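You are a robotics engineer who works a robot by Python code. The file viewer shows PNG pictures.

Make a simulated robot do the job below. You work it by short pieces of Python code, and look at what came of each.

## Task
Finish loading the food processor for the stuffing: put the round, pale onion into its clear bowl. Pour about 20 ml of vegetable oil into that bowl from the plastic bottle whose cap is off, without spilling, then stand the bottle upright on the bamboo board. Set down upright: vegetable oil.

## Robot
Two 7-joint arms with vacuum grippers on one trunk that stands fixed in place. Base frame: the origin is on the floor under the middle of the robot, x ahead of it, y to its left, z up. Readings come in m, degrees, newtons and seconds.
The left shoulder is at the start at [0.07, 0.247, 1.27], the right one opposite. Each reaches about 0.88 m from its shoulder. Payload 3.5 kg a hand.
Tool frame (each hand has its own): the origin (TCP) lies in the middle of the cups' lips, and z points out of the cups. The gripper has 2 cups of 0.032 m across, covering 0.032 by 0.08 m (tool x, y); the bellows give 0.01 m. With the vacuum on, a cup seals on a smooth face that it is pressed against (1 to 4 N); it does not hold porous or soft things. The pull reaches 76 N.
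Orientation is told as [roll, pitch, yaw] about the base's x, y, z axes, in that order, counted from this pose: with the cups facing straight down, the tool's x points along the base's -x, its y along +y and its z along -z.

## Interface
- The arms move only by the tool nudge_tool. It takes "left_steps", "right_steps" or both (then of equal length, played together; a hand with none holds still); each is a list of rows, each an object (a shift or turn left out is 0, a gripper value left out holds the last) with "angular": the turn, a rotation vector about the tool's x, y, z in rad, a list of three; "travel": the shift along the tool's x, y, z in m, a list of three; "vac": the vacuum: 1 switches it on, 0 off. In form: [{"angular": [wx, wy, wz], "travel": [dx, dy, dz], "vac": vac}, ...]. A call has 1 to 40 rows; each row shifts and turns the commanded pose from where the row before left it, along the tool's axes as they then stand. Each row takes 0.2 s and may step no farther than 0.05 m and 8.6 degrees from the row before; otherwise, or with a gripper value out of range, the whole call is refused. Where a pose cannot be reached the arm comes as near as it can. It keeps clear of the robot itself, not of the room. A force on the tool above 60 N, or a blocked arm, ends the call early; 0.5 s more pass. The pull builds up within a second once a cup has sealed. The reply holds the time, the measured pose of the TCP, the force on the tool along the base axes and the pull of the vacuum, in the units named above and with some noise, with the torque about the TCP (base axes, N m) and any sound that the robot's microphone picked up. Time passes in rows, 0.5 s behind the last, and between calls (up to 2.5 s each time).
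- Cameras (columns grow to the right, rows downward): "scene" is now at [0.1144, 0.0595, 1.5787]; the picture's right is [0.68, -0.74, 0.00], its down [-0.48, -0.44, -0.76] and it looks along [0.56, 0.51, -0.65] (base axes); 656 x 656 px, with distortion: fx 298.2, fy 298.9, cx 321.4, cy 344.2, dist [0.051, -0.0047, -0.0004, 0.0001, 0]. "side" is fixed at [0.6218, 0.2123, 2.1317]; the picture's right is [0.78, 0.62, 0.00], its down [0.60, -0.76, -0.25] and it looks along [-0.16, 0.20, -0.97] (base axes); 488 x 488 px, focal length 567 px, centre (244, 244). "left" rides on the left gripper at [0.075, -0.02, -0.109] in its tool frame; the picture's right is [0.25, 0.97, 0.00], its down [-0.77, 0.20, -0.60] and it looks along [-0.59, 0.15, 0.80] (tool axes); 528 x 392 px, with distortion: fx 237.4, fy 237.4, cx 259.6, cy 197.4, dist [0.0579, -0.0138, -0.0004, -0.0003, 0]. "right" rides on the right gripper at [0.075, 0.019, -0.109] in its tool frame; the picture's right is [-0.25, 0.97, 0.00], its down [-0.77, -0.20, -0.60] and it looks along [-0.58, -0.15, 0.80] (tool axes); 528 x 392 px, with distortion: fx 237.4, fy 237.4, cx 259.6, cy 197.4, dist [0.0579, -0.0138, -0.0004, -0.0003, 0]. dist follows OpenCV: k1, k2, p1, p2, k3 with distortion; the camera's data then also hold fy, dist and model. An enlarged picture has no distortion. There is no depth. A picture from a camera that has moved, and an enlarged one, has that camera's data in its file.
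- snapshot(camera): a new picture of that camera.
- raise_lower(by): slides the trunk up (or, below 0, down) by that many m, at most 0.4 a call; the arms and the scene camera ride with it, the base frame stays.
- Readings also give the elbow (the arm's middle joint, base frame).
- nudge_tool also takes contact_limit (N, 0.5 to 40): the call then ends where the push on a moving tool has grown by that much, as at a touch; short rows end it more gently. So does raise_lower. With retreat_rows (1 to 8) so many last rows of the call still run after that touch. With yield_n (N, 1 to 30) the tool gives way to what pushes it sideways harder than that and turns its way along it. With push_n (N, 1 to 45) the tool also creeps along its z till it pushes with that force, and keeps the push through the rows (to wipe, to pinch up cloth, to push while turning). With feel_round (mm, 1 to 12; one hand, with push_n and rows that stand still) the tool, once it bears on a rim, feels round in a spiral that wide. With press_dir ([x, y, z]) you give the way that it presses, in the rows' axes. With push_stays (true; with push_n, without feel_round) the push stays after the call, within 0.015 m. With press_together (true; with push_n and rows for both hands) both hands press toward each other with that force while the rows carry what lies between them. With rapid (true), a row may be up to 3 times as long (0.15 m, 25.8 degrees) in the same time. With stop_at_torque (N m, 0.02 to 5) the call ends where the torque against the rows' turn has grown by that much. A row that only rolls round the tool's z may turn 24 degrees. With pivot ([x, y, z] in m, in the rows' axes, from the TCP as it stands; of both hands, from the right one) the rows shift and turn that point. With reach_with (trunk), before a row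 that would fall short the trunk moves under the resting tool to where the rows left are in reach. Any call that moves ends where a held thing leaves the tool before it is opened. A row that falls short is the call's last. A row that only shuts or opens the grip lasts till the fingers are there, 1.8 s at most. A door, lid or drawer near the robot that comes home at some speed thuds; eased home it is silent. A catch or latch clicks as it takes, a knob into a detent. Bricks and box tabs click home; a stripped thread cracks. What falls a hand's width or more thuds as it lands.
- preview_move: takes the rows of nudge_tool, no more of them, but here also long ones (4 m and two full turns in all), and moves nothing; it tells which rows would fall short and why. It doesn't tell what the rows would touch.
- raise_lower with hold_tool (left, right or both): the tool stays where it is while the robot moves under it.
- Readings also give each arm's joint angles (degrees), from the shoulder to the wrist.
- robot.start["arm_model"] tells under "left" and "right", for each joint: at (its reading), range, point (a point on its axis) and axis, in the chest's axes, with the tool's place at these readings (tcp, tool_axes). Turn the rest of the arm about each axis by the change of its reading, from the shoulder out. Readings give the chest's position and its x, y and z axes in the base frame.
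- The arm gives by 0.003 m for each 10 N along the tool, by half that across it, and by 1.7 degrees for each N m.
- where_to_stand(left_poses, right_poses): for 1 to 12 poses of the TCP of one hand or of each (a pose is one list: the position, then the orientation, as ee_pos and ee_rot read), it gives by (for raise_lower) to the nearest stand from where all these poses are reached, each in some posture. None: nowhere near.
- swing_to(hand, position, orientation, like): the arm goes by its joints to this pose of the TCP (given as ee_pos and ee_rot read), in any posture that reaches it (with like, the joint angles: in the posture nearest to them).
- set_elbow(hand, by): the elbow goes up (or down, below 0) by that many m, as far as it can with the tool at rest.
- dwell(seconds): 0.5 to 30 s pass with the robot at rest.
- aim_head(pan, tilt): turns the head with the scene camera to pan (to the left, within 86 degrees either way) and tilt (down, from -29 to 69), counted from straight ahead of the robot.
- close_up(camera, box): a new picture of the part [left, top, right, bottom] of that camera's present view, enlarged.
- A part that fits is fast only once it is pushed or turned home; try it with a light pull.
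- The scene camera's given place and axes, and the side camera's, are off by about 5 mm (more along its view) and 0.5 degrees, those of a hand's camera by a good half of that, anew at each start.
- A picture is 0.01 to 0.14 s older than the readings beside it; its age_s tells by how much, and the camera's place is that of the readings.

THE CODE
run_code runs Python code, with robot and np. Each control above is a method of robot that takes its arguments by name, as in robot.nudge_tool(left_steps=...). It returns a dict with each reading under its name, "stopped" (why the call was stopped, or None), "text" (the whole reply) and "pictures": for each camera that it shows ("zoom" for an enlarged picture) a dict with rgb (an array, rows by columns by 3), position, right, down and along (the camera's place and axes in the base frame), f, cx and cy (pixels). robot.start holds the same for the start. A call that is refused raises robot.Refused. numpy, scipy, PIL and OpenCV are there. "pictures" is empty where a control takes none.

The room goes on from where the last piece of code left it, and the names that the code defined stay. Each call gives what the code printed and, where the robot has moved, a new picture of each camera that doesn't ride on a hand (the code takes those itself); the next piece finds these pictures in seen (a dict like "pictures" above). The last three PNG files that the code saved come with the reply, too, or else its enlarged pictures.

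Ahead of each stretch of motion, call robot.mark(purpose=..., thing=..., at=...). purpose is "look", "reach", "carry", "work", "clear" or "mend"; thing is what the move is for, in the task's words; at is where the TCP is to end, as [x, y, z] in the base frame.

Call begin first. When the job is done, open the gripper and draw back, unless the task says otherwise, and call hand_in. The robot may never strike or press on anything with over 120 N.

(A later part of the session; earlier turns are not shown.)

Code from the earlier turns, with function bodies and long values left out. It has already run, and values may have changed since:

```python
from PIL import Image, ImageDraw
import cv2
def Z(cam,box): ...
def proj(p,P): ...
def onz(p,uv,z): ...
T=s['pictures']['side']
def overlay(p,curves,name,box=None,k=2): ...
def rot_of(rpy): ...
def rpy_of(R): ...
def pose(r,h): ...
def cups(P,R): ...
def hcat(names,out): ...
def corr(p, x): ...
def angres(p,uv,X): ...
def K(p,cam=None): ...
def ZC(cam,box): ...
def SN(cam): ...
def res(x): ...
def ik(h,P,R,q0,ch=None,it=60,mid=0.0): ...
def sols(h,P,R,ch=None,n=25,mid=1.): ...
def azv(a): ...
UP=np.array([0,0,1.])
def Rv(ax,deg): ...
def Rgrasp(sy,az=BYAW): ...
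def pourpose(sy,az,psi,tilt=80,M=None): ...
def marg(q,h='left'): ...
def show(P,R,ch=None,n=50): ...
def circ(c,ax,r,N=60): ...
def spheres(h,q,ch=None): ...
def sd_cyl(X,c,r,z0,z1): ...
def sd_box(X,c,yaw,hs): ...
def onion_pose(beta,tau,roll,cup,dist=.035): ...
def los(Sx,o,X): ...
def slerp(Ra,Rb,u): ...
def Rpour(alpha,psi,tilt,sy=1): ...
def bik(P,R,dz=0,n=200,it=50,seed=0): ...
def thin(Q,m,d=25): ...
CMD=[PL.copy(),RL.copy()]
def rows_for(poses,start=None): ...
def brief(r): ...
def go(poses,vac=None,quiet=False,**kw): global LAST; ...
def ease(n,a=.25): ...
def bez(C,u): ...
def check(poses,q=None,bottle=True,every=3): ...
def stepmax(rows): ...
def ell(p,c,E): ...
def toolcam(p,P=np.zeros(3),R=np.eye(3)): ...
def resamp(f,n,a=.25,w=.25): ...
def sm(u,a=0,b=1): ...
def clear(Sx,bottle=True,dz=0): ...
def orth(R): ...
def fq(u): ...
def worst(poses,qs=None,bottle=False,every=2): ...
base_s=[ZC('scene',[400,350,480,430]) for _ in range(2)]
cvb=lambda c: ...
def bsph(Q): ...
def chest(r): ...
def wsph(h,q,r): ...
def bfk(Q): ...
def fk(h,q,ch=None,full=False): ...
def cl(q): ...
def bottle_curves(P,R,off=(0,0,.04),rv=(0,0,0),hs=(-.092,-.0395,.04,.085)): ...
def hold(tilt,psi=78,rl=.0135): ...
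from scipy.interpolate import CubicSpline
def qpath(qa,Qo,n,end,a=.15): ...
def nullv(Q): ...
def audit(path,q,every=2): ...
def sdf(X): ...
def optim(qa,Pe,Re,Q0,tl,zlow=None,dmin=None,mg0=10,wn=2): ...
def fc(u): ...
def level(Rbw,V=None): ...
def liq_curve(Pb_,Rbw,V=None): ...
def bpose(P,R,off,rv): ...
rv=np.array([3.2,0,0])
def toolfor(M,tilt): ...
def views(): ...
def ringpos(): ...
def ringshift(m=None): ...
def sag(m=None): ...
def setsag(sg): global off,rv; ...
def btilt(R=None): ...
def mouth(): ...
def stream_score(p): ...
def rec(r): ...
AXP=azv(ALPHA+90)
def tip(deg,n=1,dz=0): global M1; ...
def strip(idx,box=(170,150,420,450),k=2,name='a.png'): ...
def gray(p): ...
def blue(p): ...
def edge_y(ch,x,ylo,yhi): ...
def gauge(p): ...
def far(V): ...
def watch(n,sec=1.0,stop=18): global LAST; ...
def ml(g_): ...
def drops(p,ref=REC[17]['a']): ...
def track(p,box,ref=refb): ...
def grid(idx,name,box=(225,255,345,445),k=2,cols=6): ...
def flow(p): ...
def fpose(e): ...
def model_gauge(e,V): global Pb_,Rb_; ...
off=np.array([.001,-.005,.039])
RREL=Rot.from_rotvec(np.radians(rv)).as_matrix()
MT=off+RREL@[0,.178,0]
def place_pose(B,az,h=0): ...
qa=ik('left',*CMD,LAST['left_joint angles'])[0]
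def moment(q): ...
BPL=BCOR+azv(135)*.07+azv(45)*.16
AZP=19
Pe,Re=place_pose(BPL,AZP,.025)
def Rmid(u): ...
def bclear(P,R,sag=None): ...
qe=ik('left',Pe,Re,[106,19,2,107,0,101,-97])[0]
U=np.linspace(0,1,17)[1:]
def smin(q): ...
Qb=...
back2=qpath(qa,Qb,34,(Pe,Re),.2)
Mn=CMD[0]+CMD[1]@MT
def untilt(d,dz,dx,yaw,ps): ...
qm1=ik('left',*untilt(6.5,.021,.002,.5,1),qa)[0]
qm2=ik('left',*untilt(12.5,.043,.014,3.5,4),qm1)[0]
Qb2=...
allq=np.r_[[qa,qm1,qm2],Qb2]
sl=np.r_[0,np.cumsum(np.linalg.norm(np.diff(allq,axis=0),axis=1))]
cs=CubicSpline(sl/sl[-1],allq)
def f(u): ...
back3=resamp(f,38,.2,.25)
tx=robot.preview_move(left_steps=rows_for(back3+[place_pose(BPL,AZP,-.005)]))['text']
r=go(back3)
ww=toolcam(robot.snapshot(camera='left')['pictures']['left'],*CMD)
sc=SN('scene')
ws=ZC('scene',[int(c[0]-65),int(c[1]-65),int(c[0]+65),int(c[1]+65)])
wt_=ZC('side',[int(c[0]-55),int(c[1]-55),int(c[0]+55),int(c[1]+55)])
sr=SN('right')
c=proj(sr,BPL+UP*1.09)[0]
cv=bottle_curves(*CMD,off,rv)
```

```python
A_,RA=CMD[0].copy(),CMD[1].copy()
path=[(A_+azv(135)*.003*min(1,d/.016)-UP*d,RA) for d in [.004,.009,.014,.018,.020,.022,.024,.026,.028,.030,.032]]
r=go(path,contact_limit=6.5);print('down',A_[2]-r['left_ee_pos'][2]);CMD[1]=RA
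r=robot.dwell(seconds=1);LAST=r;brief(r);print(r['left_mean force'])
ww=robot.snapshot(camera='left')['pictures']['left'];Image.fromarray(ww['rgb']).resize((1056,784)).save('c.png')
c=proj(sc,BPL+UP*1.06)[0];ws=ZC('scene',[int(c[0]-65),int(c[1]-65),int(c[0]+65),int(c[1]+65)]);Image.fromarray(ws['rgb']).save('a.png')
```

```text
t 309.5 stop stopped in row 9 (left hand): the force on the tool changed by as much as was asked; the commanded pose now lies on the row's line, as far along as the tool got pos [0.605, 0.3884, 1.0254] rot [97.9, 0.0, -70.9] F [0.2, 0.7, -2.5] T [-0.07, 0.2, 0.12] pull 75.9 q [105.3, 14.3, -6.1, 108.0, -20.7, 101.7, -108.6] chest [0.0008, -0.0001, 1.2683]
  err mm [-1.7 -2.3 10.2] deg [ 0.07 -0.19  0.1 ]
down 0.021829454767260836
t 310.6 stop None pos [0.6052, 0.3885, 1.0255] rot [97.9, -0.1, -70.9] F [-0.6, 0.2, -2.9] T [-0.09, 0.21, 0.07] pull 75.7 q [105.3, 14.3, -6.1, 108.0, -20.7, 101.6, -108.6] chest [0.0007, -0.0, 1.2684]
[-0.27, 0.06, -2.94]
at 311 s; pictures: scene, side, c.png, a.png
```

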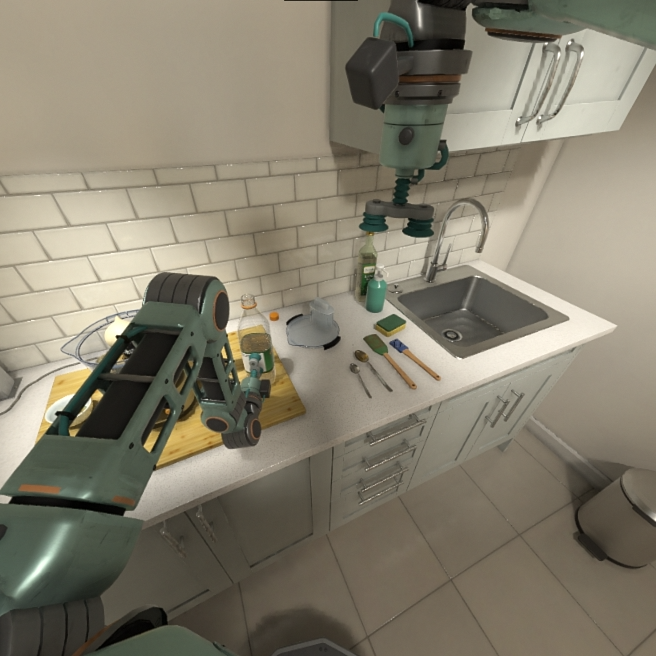

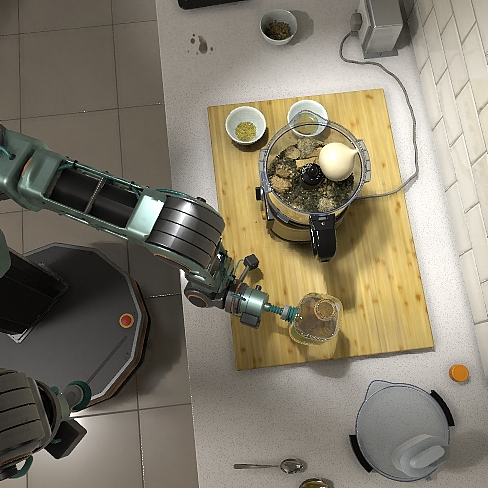

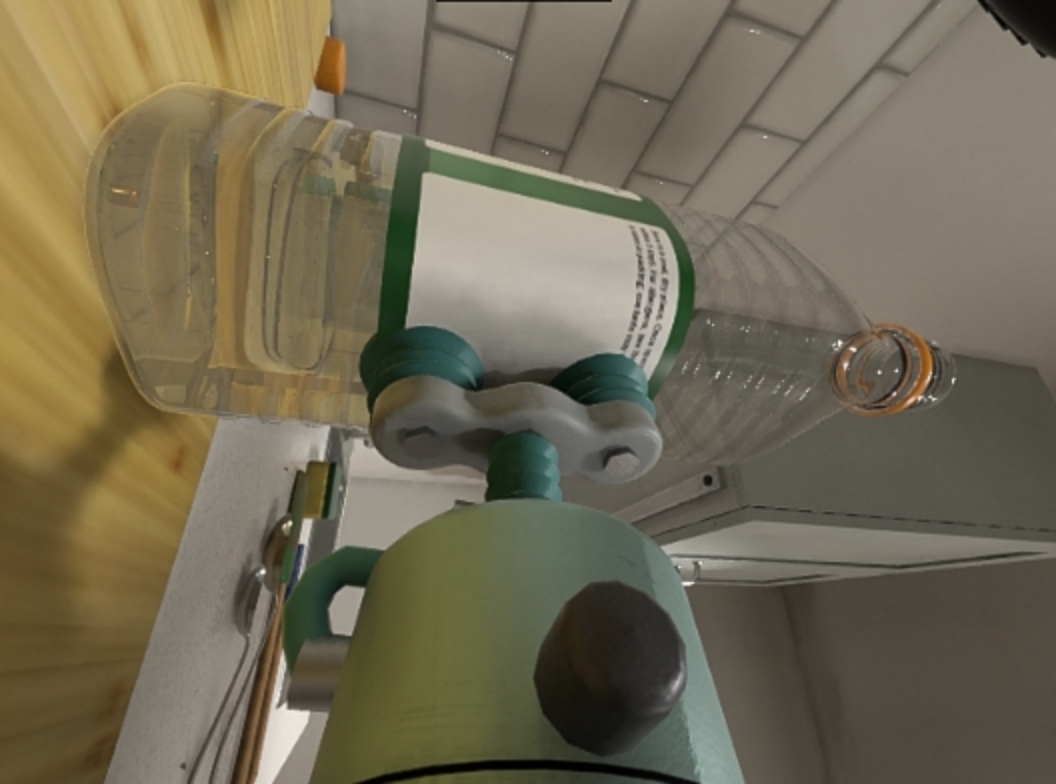

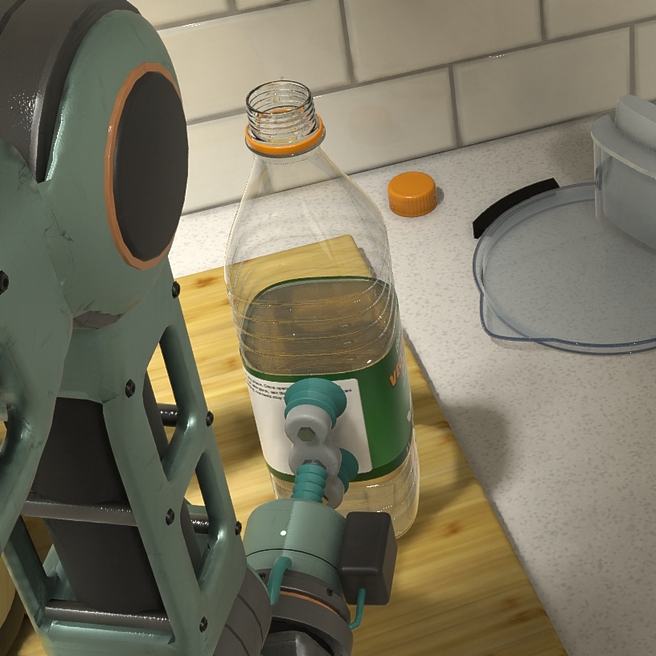

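```python
c=proj(sc,BPL+UP*1.06)[0];wl_=ZC('scene',[int(c[0]-30),int(c[1]-32),int(c[0]+26),int(c[1]+24)])
Image.fromarray(wl_['rgb']).resize((1312,1312),Image.LANCZOS).crop((150,350,1250,1050)).save('a.png')
Image.fromarray(np.clip(base_s[0]['rgb']*1.4,0,255).astype(np.uint8)).resize((1312,1312),Image.LANCZOS).crop((150,450,1250,1150)).save('b.png')
A_=CMD[0].copy();bk=-azv(AZP)
Pf=A_+bk*.075+UP*.06+[0,-.01,0];Rf=Rv(azv(AZP+90),9)@RA
ret=[(bez([A_,A_+bk*.04+UP*.003,Pf],u),slerp(RA,Rf,u)) for u in ease(9,.35)]
check(ret,bottle=BPL+UP*.02,every=1);print(robot.preview_move(left_steps=rows_for(ret))['text'])
```

```text
0 [0.603 0.388 1.026] [ 105.   14.   -6.  109.  -21.  102. -108.] 0.0 [('bottle', -0.003), ('board', 0.037), ('counter', 0.046)]
1 [0.597 0.385 1.027] [ 106.   14.   -6.  110.  -21.  102. -108.] 0.0 [('bottle', 0.004), ('board', 0.04), ('panel', 0.047)]
2 [0.587 0.382 1.03 ] [ 107.   13.   -7.  113.  -21.  103. -108.] 0.0 [('bottle', 0.015), ('board', 0.045), ('panel', 0.048)]
3 [0.574 0.376 1.037] [ 109.   13.   -7.  117.  -21.  103. -108.] 0.0 [('bottle', 0.029), ('panel', 0.052), ('board', 0.056)]
4 [0.562 0.37  1.047] [ 111.   13.   -7.  121.  -21.  103. -108.] 0.0 [('bottle', 0.043), ('panel', 0.058), ('board', 0.069)]
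5 [0.551 0.364 1.061] [ 114.   12.   -7.  125.  -21.  103. -109.] 0.0 [('bottle', 0.057), ('panel', 0.069), ('board', 0.086)]
6 [0.541 0.359 1.074] [ 117.   13.   -7.  129.  -21.  103. -110.] 0.0 [('bottle', 0.068), ('panel', 0.082), ('board', 0.102)]
7 [0.536 0.355 1.082] [ 119.   13.   -7.  131.  -21.  102. -110.] 0.0 [('bottle', 0.074), ('panel', 0.09), ('proc', 0.108)]
8 [0.534 0.354 1.085] [ 120.   13.   -7.  132.  -21.  102. -111.] 0.0 [('bottle', 0.076), ('panel', 0.093), ('proc', 0.11)]
every row is in reach
at 311 s; pictures: scene, side, a.png, b.png
```

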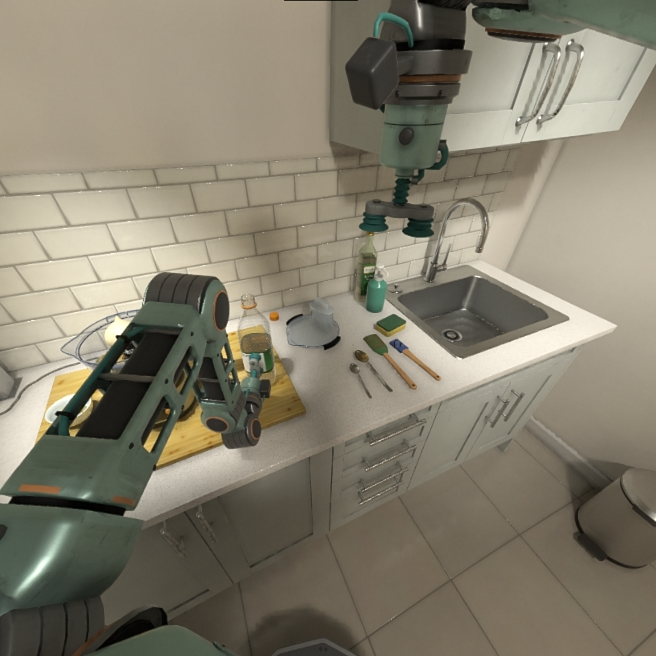

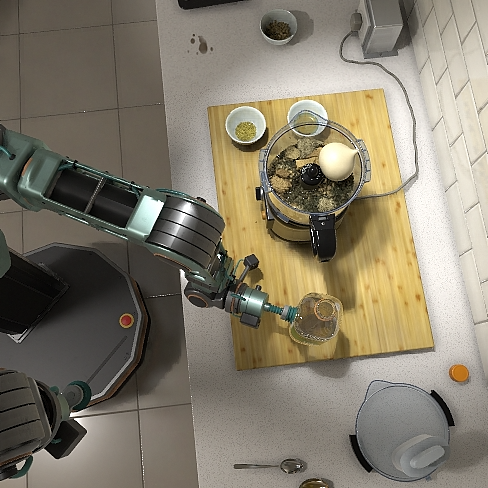

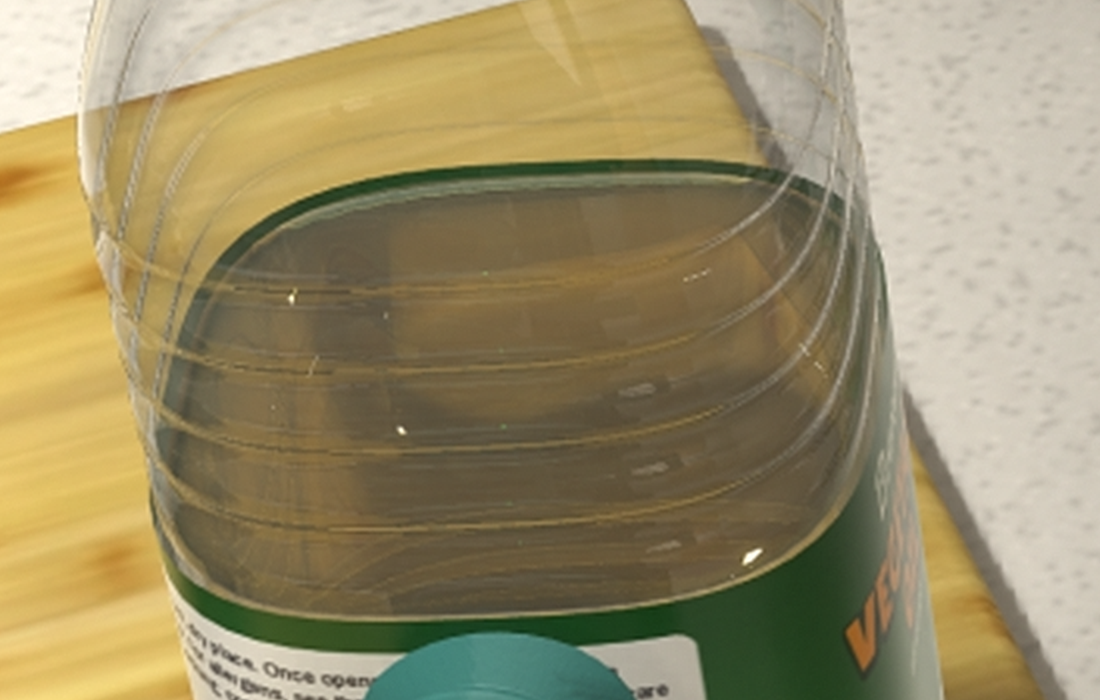

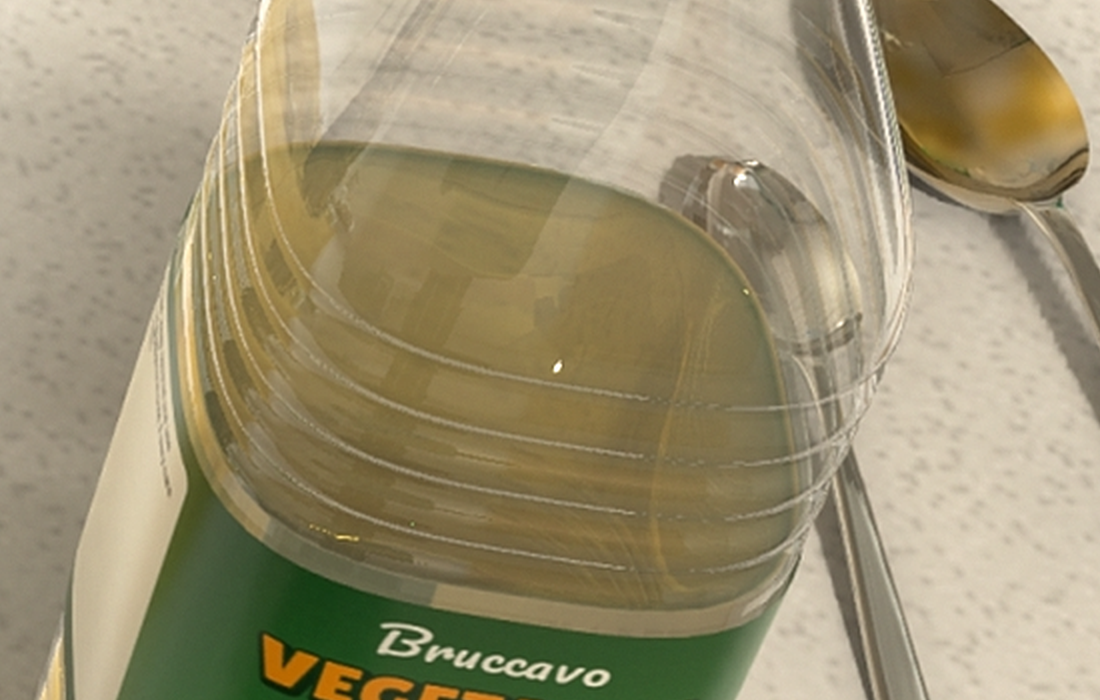

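```python
robot.mark(purpose='clear',thing='vegetable oil bottle',at=Pf.round(3).tolist())
r=go([(A_-UP*.0005,RA),(A_-UP*.0005,RA)],vac=0)
assert r['left_pull']<3
r=go(ret);print(r['text'])
ws=ZC('scene',[60,270,310,470]);Image.fromarray(ws['rgb']).resize((1100,1100),Image.LANCZOS).save('a.png')
wt_=ZC('side',[195,110,455,370]);Image.fromarray(wt_['rgb']).resize((976,976),Image.LANCZOS).save('b.png')
ww=robot.snapshot(camera='left')['pictures']['left'];Image.fromarray(ww['rgb']).resize((1056,784)).save('c.png')
```

```text
t 311.7 stop None pos [0.6053, 0.3874, 1.0248] rot [97.7, 0.0, -71.1] F [-0.8, 0.2, 0.4] T [-0.01, 0.03, 0.03] pull 0.1 q [105.2, 14.1, -6.3, 107.9, -20.7, 101.4, -108.3] chest [0.0006, 0.0001, 1.2694]
  err mm [ 0.3 -1.  -0.1] deg [ 0.  -0.  -0.1]
t 314.0 stop None pos [0.5356, 0.3538, 1.0846] rot [88.8, 0.1, -71.1] F [0.3, 0.6, 0.2] T [0.01, 0.0, 0.02] pull 0.1 q [120.3, 13.4, -6.7, 131.4, -20.1, 101.5, -110.6] chest [0.0009, 0.0001, 1.2694]
  err mm [ 1.5 -0.2 -0.8] deg [ 0.13 -0.06 -0.1 ]
time_s: 314.0
left_ee_pos: [0.5356, 0.3538, 1.0846]
left_ee_rot: [88.8, 0.1, -71.1]
left_contact_force: [0.3, 0.6, 0.2]
left_wrist_torque: [0.01, 0.0, 0.02]
left_pull: 0.1
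left_joint angles: [120.3, 13.4, -6.7, 131.4, -20.1, 101.5, -110.6]
left_elbow: [0.3846, 0.3341, 1.418]
right_ee_pos: [0.472, 0.0683, 1.4587]
right_ee_rot: [0.0, 0.3, 0.0]
right_contact_force: [0.2, 0.1, -0.9]
right_wrist_torque: [0.0, -0.01, 0.05]
right_pull: 0.0
right_joint angles: [156.1, -13.3, 35.2, 55.5, -24.0, -98.4, 60.9]
right_elbow: [0.2336, -0.1473, 1.5742]
left joints allow a turn about the tool's z of: [60.0, -240.0]
trunk travel left (down, up): [-0.765, 0.075]
chest position: [0.0009, 0.0001, 1.2694]
chest axes: [[1.0, 0.0, -0.0003], [0.0, 1.0, -0.0001], [0.0003, 0.0001, 1.0]]
head pan, tilt: [20.1, 40.6]
at 314 s; pictures: scene, side, a.png, b.png, c.png
```

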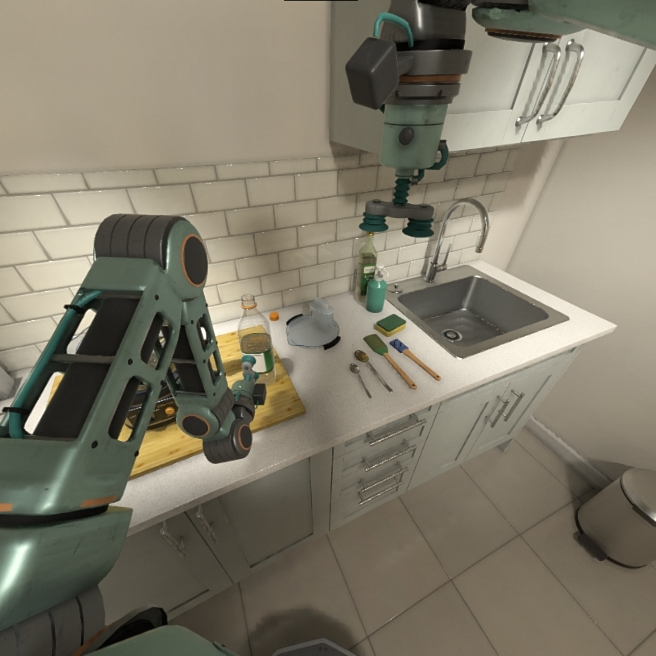

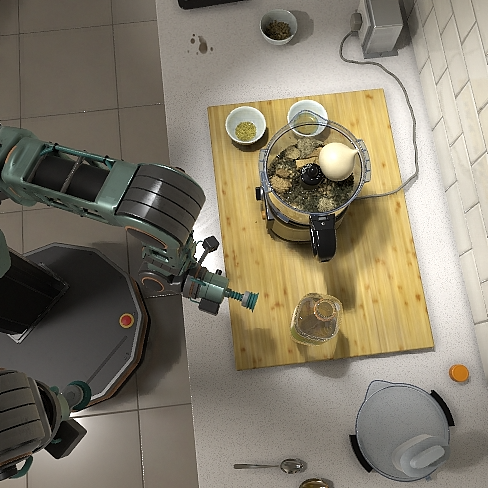

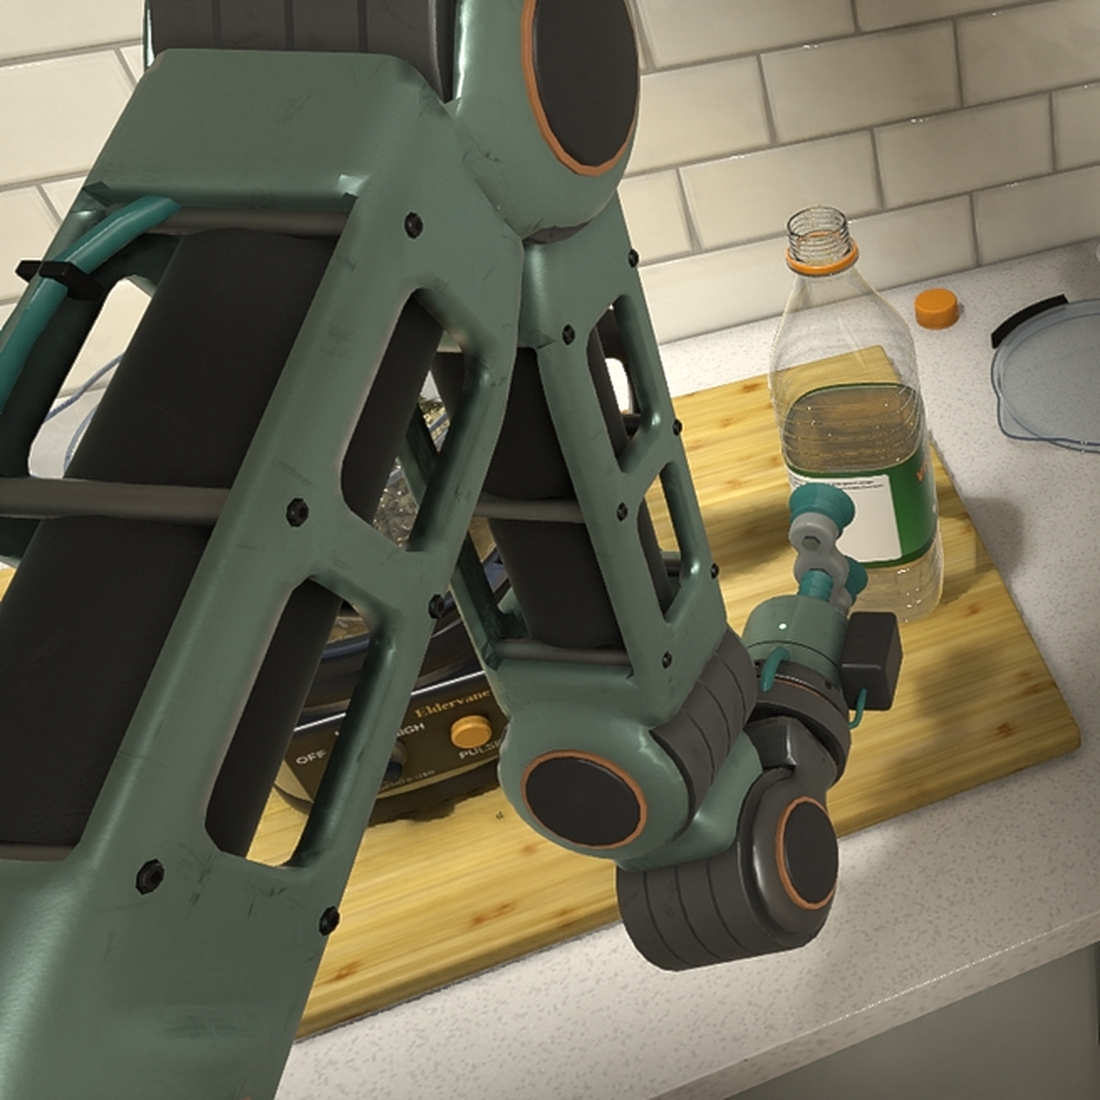

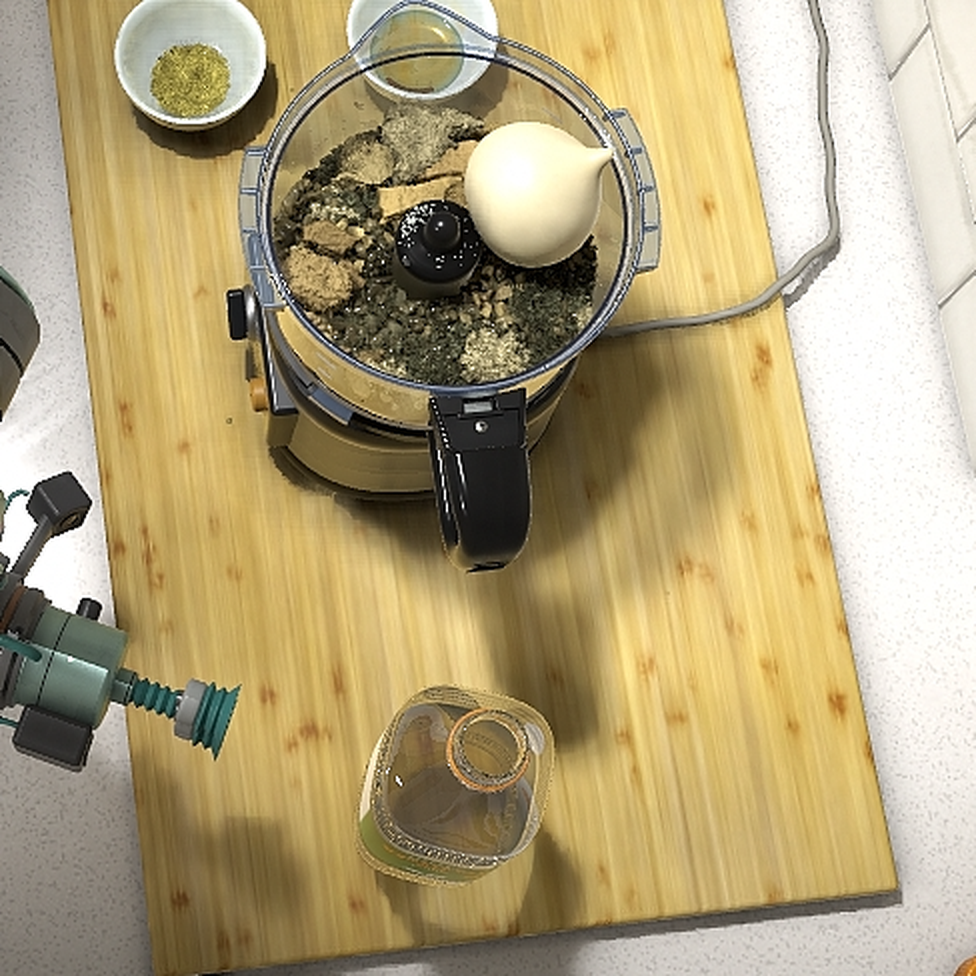

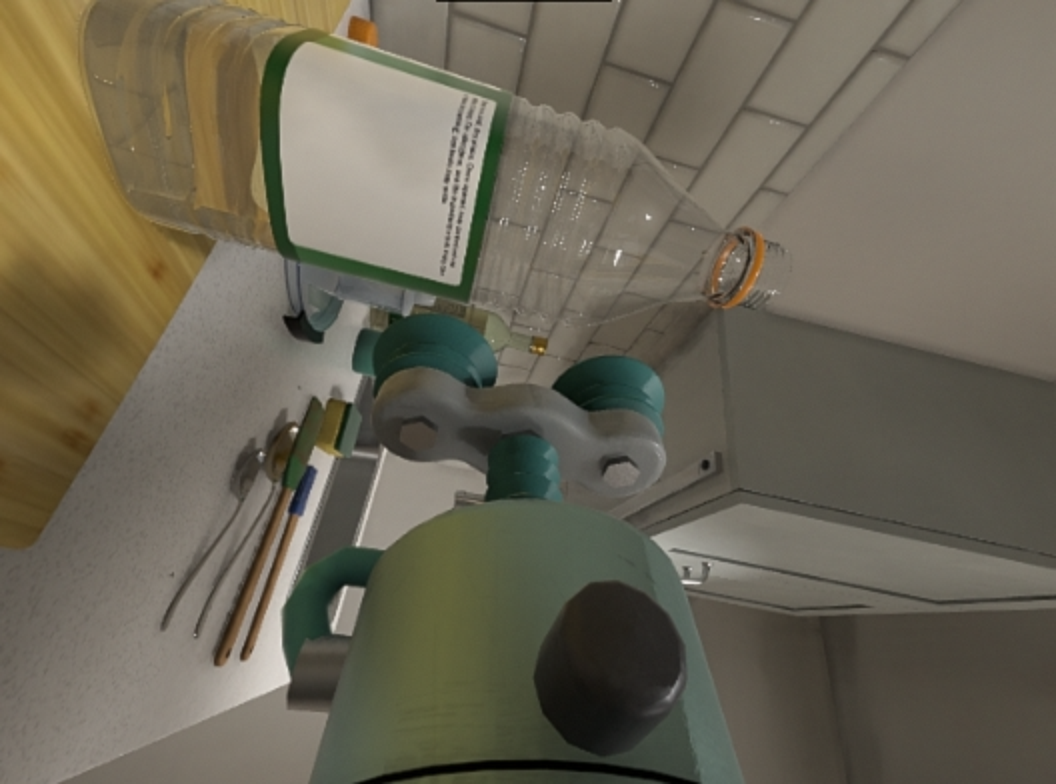

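```python
wk=toolcam(ww,*CMD)
X=[onz(wt_,(114.5,210),.922),onz(wk,(86,287),.903),onz(wk,(150,193.5),.903)];print(X)
ims=[]
for x in X:
    c=proj(sc,x)[0];ims.append(cv2.resize(Z('scene',[int(c[0]-20),int(c[1]-20),int(c[0]+20),int(c[1]+20)])['rgb'],(440,440)))
Image.fromarray(np.hstack(ims)).save('a.png')
Image.fromarray(np.hstack([Z('side',[205,150,345,290])['rgb'],Z('side',[215,260,355,400])['rgb']])).resize((1464,732),Image.LANCZOS).save('b.png')
Image.fromarray(Z('scene',[260,290,440,470])['rgb']).resize((1100,1100),Image.LANCZOS).save('c.png')
```

```text
[array([0.413 , 0.5197, 0.922 ]), array([0.714 , 0.1111, 0.903 ]), array([0.9282, 0.1858, 0.903 ])]
at 314 s; pictures: a.png, b.png, c.png
```

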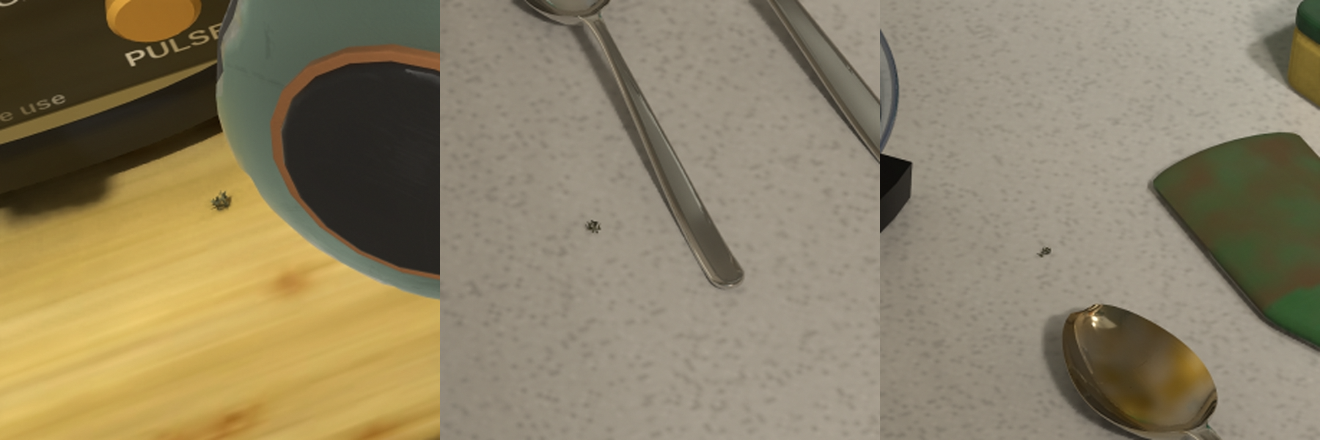

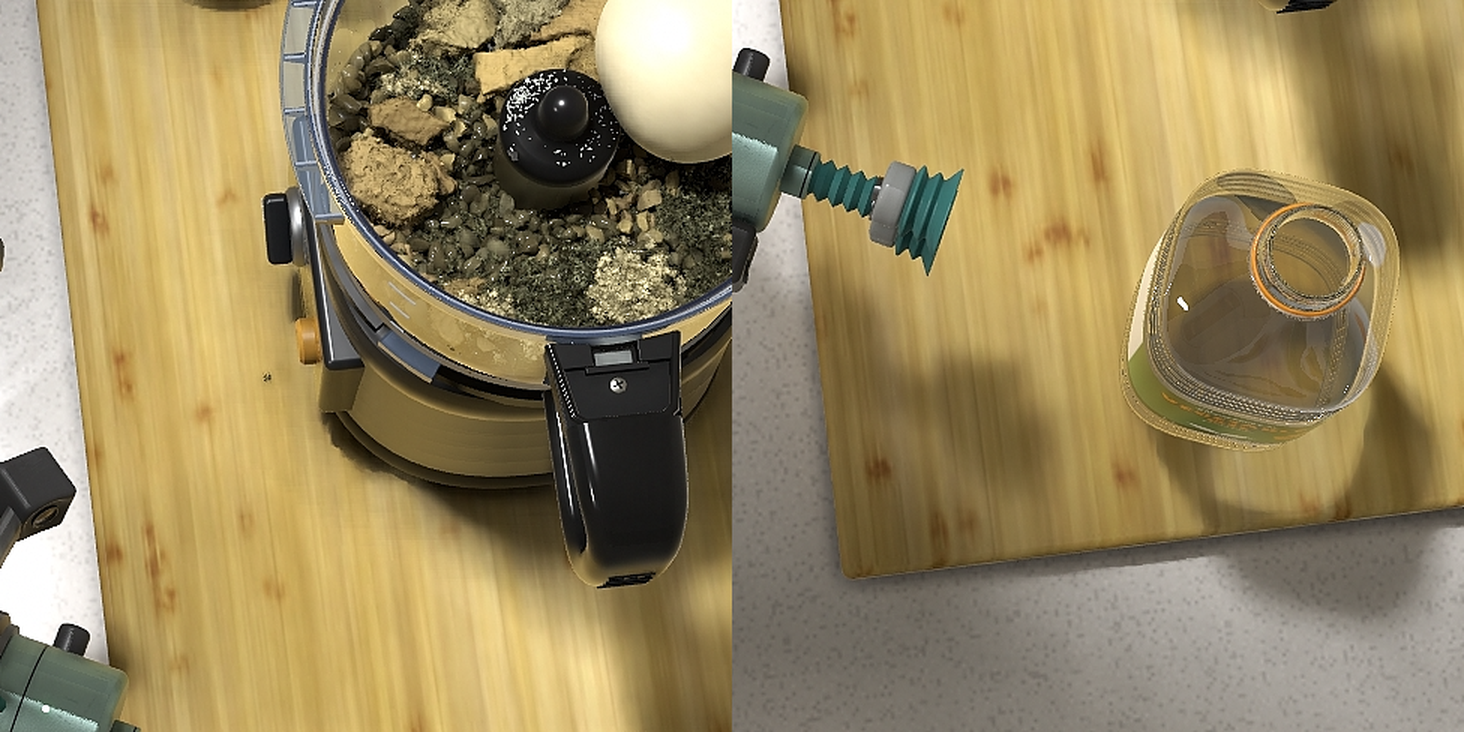

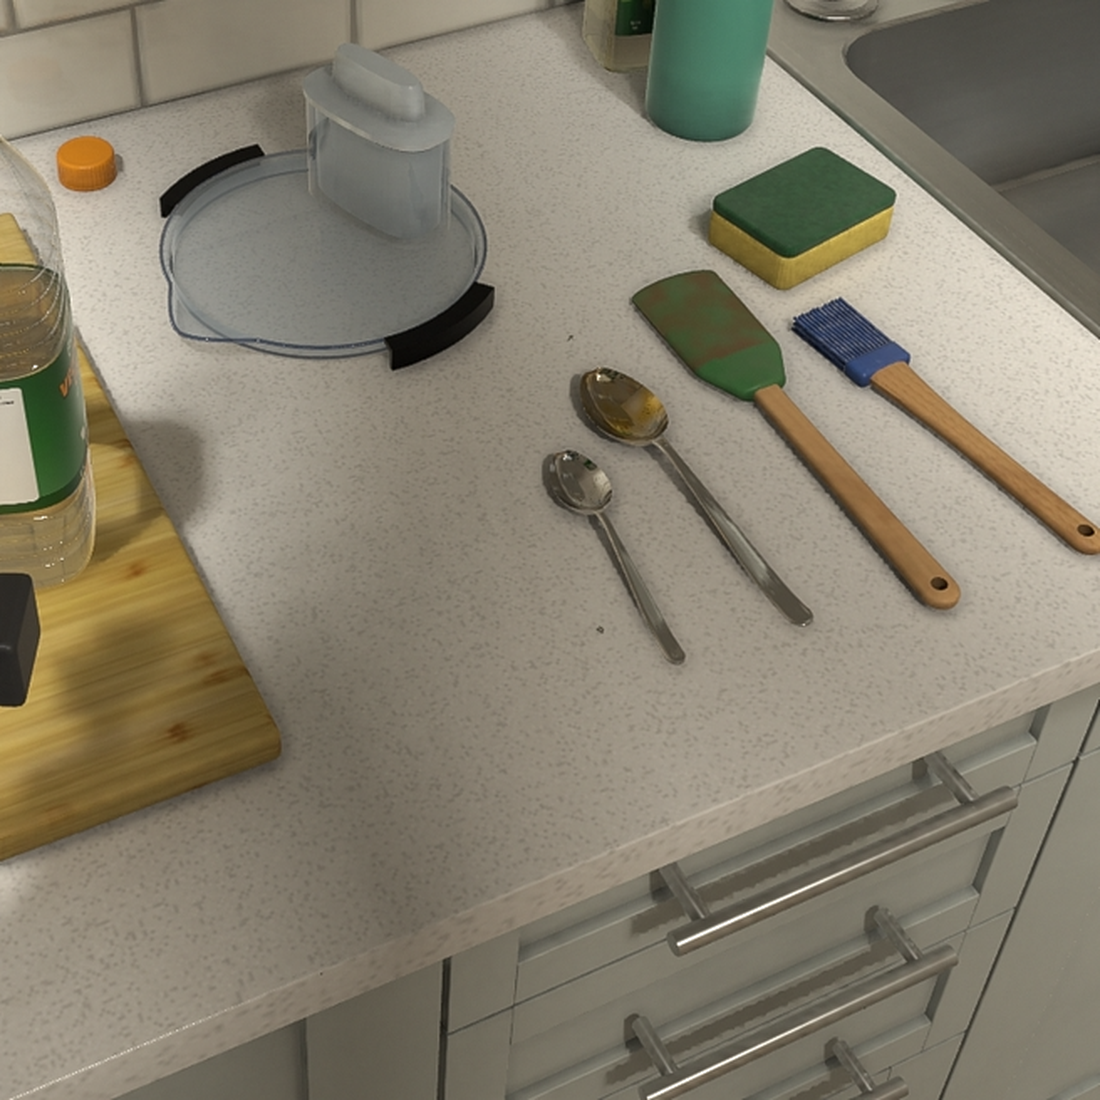

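Request:
hand_in()

```text
Handed in.
```

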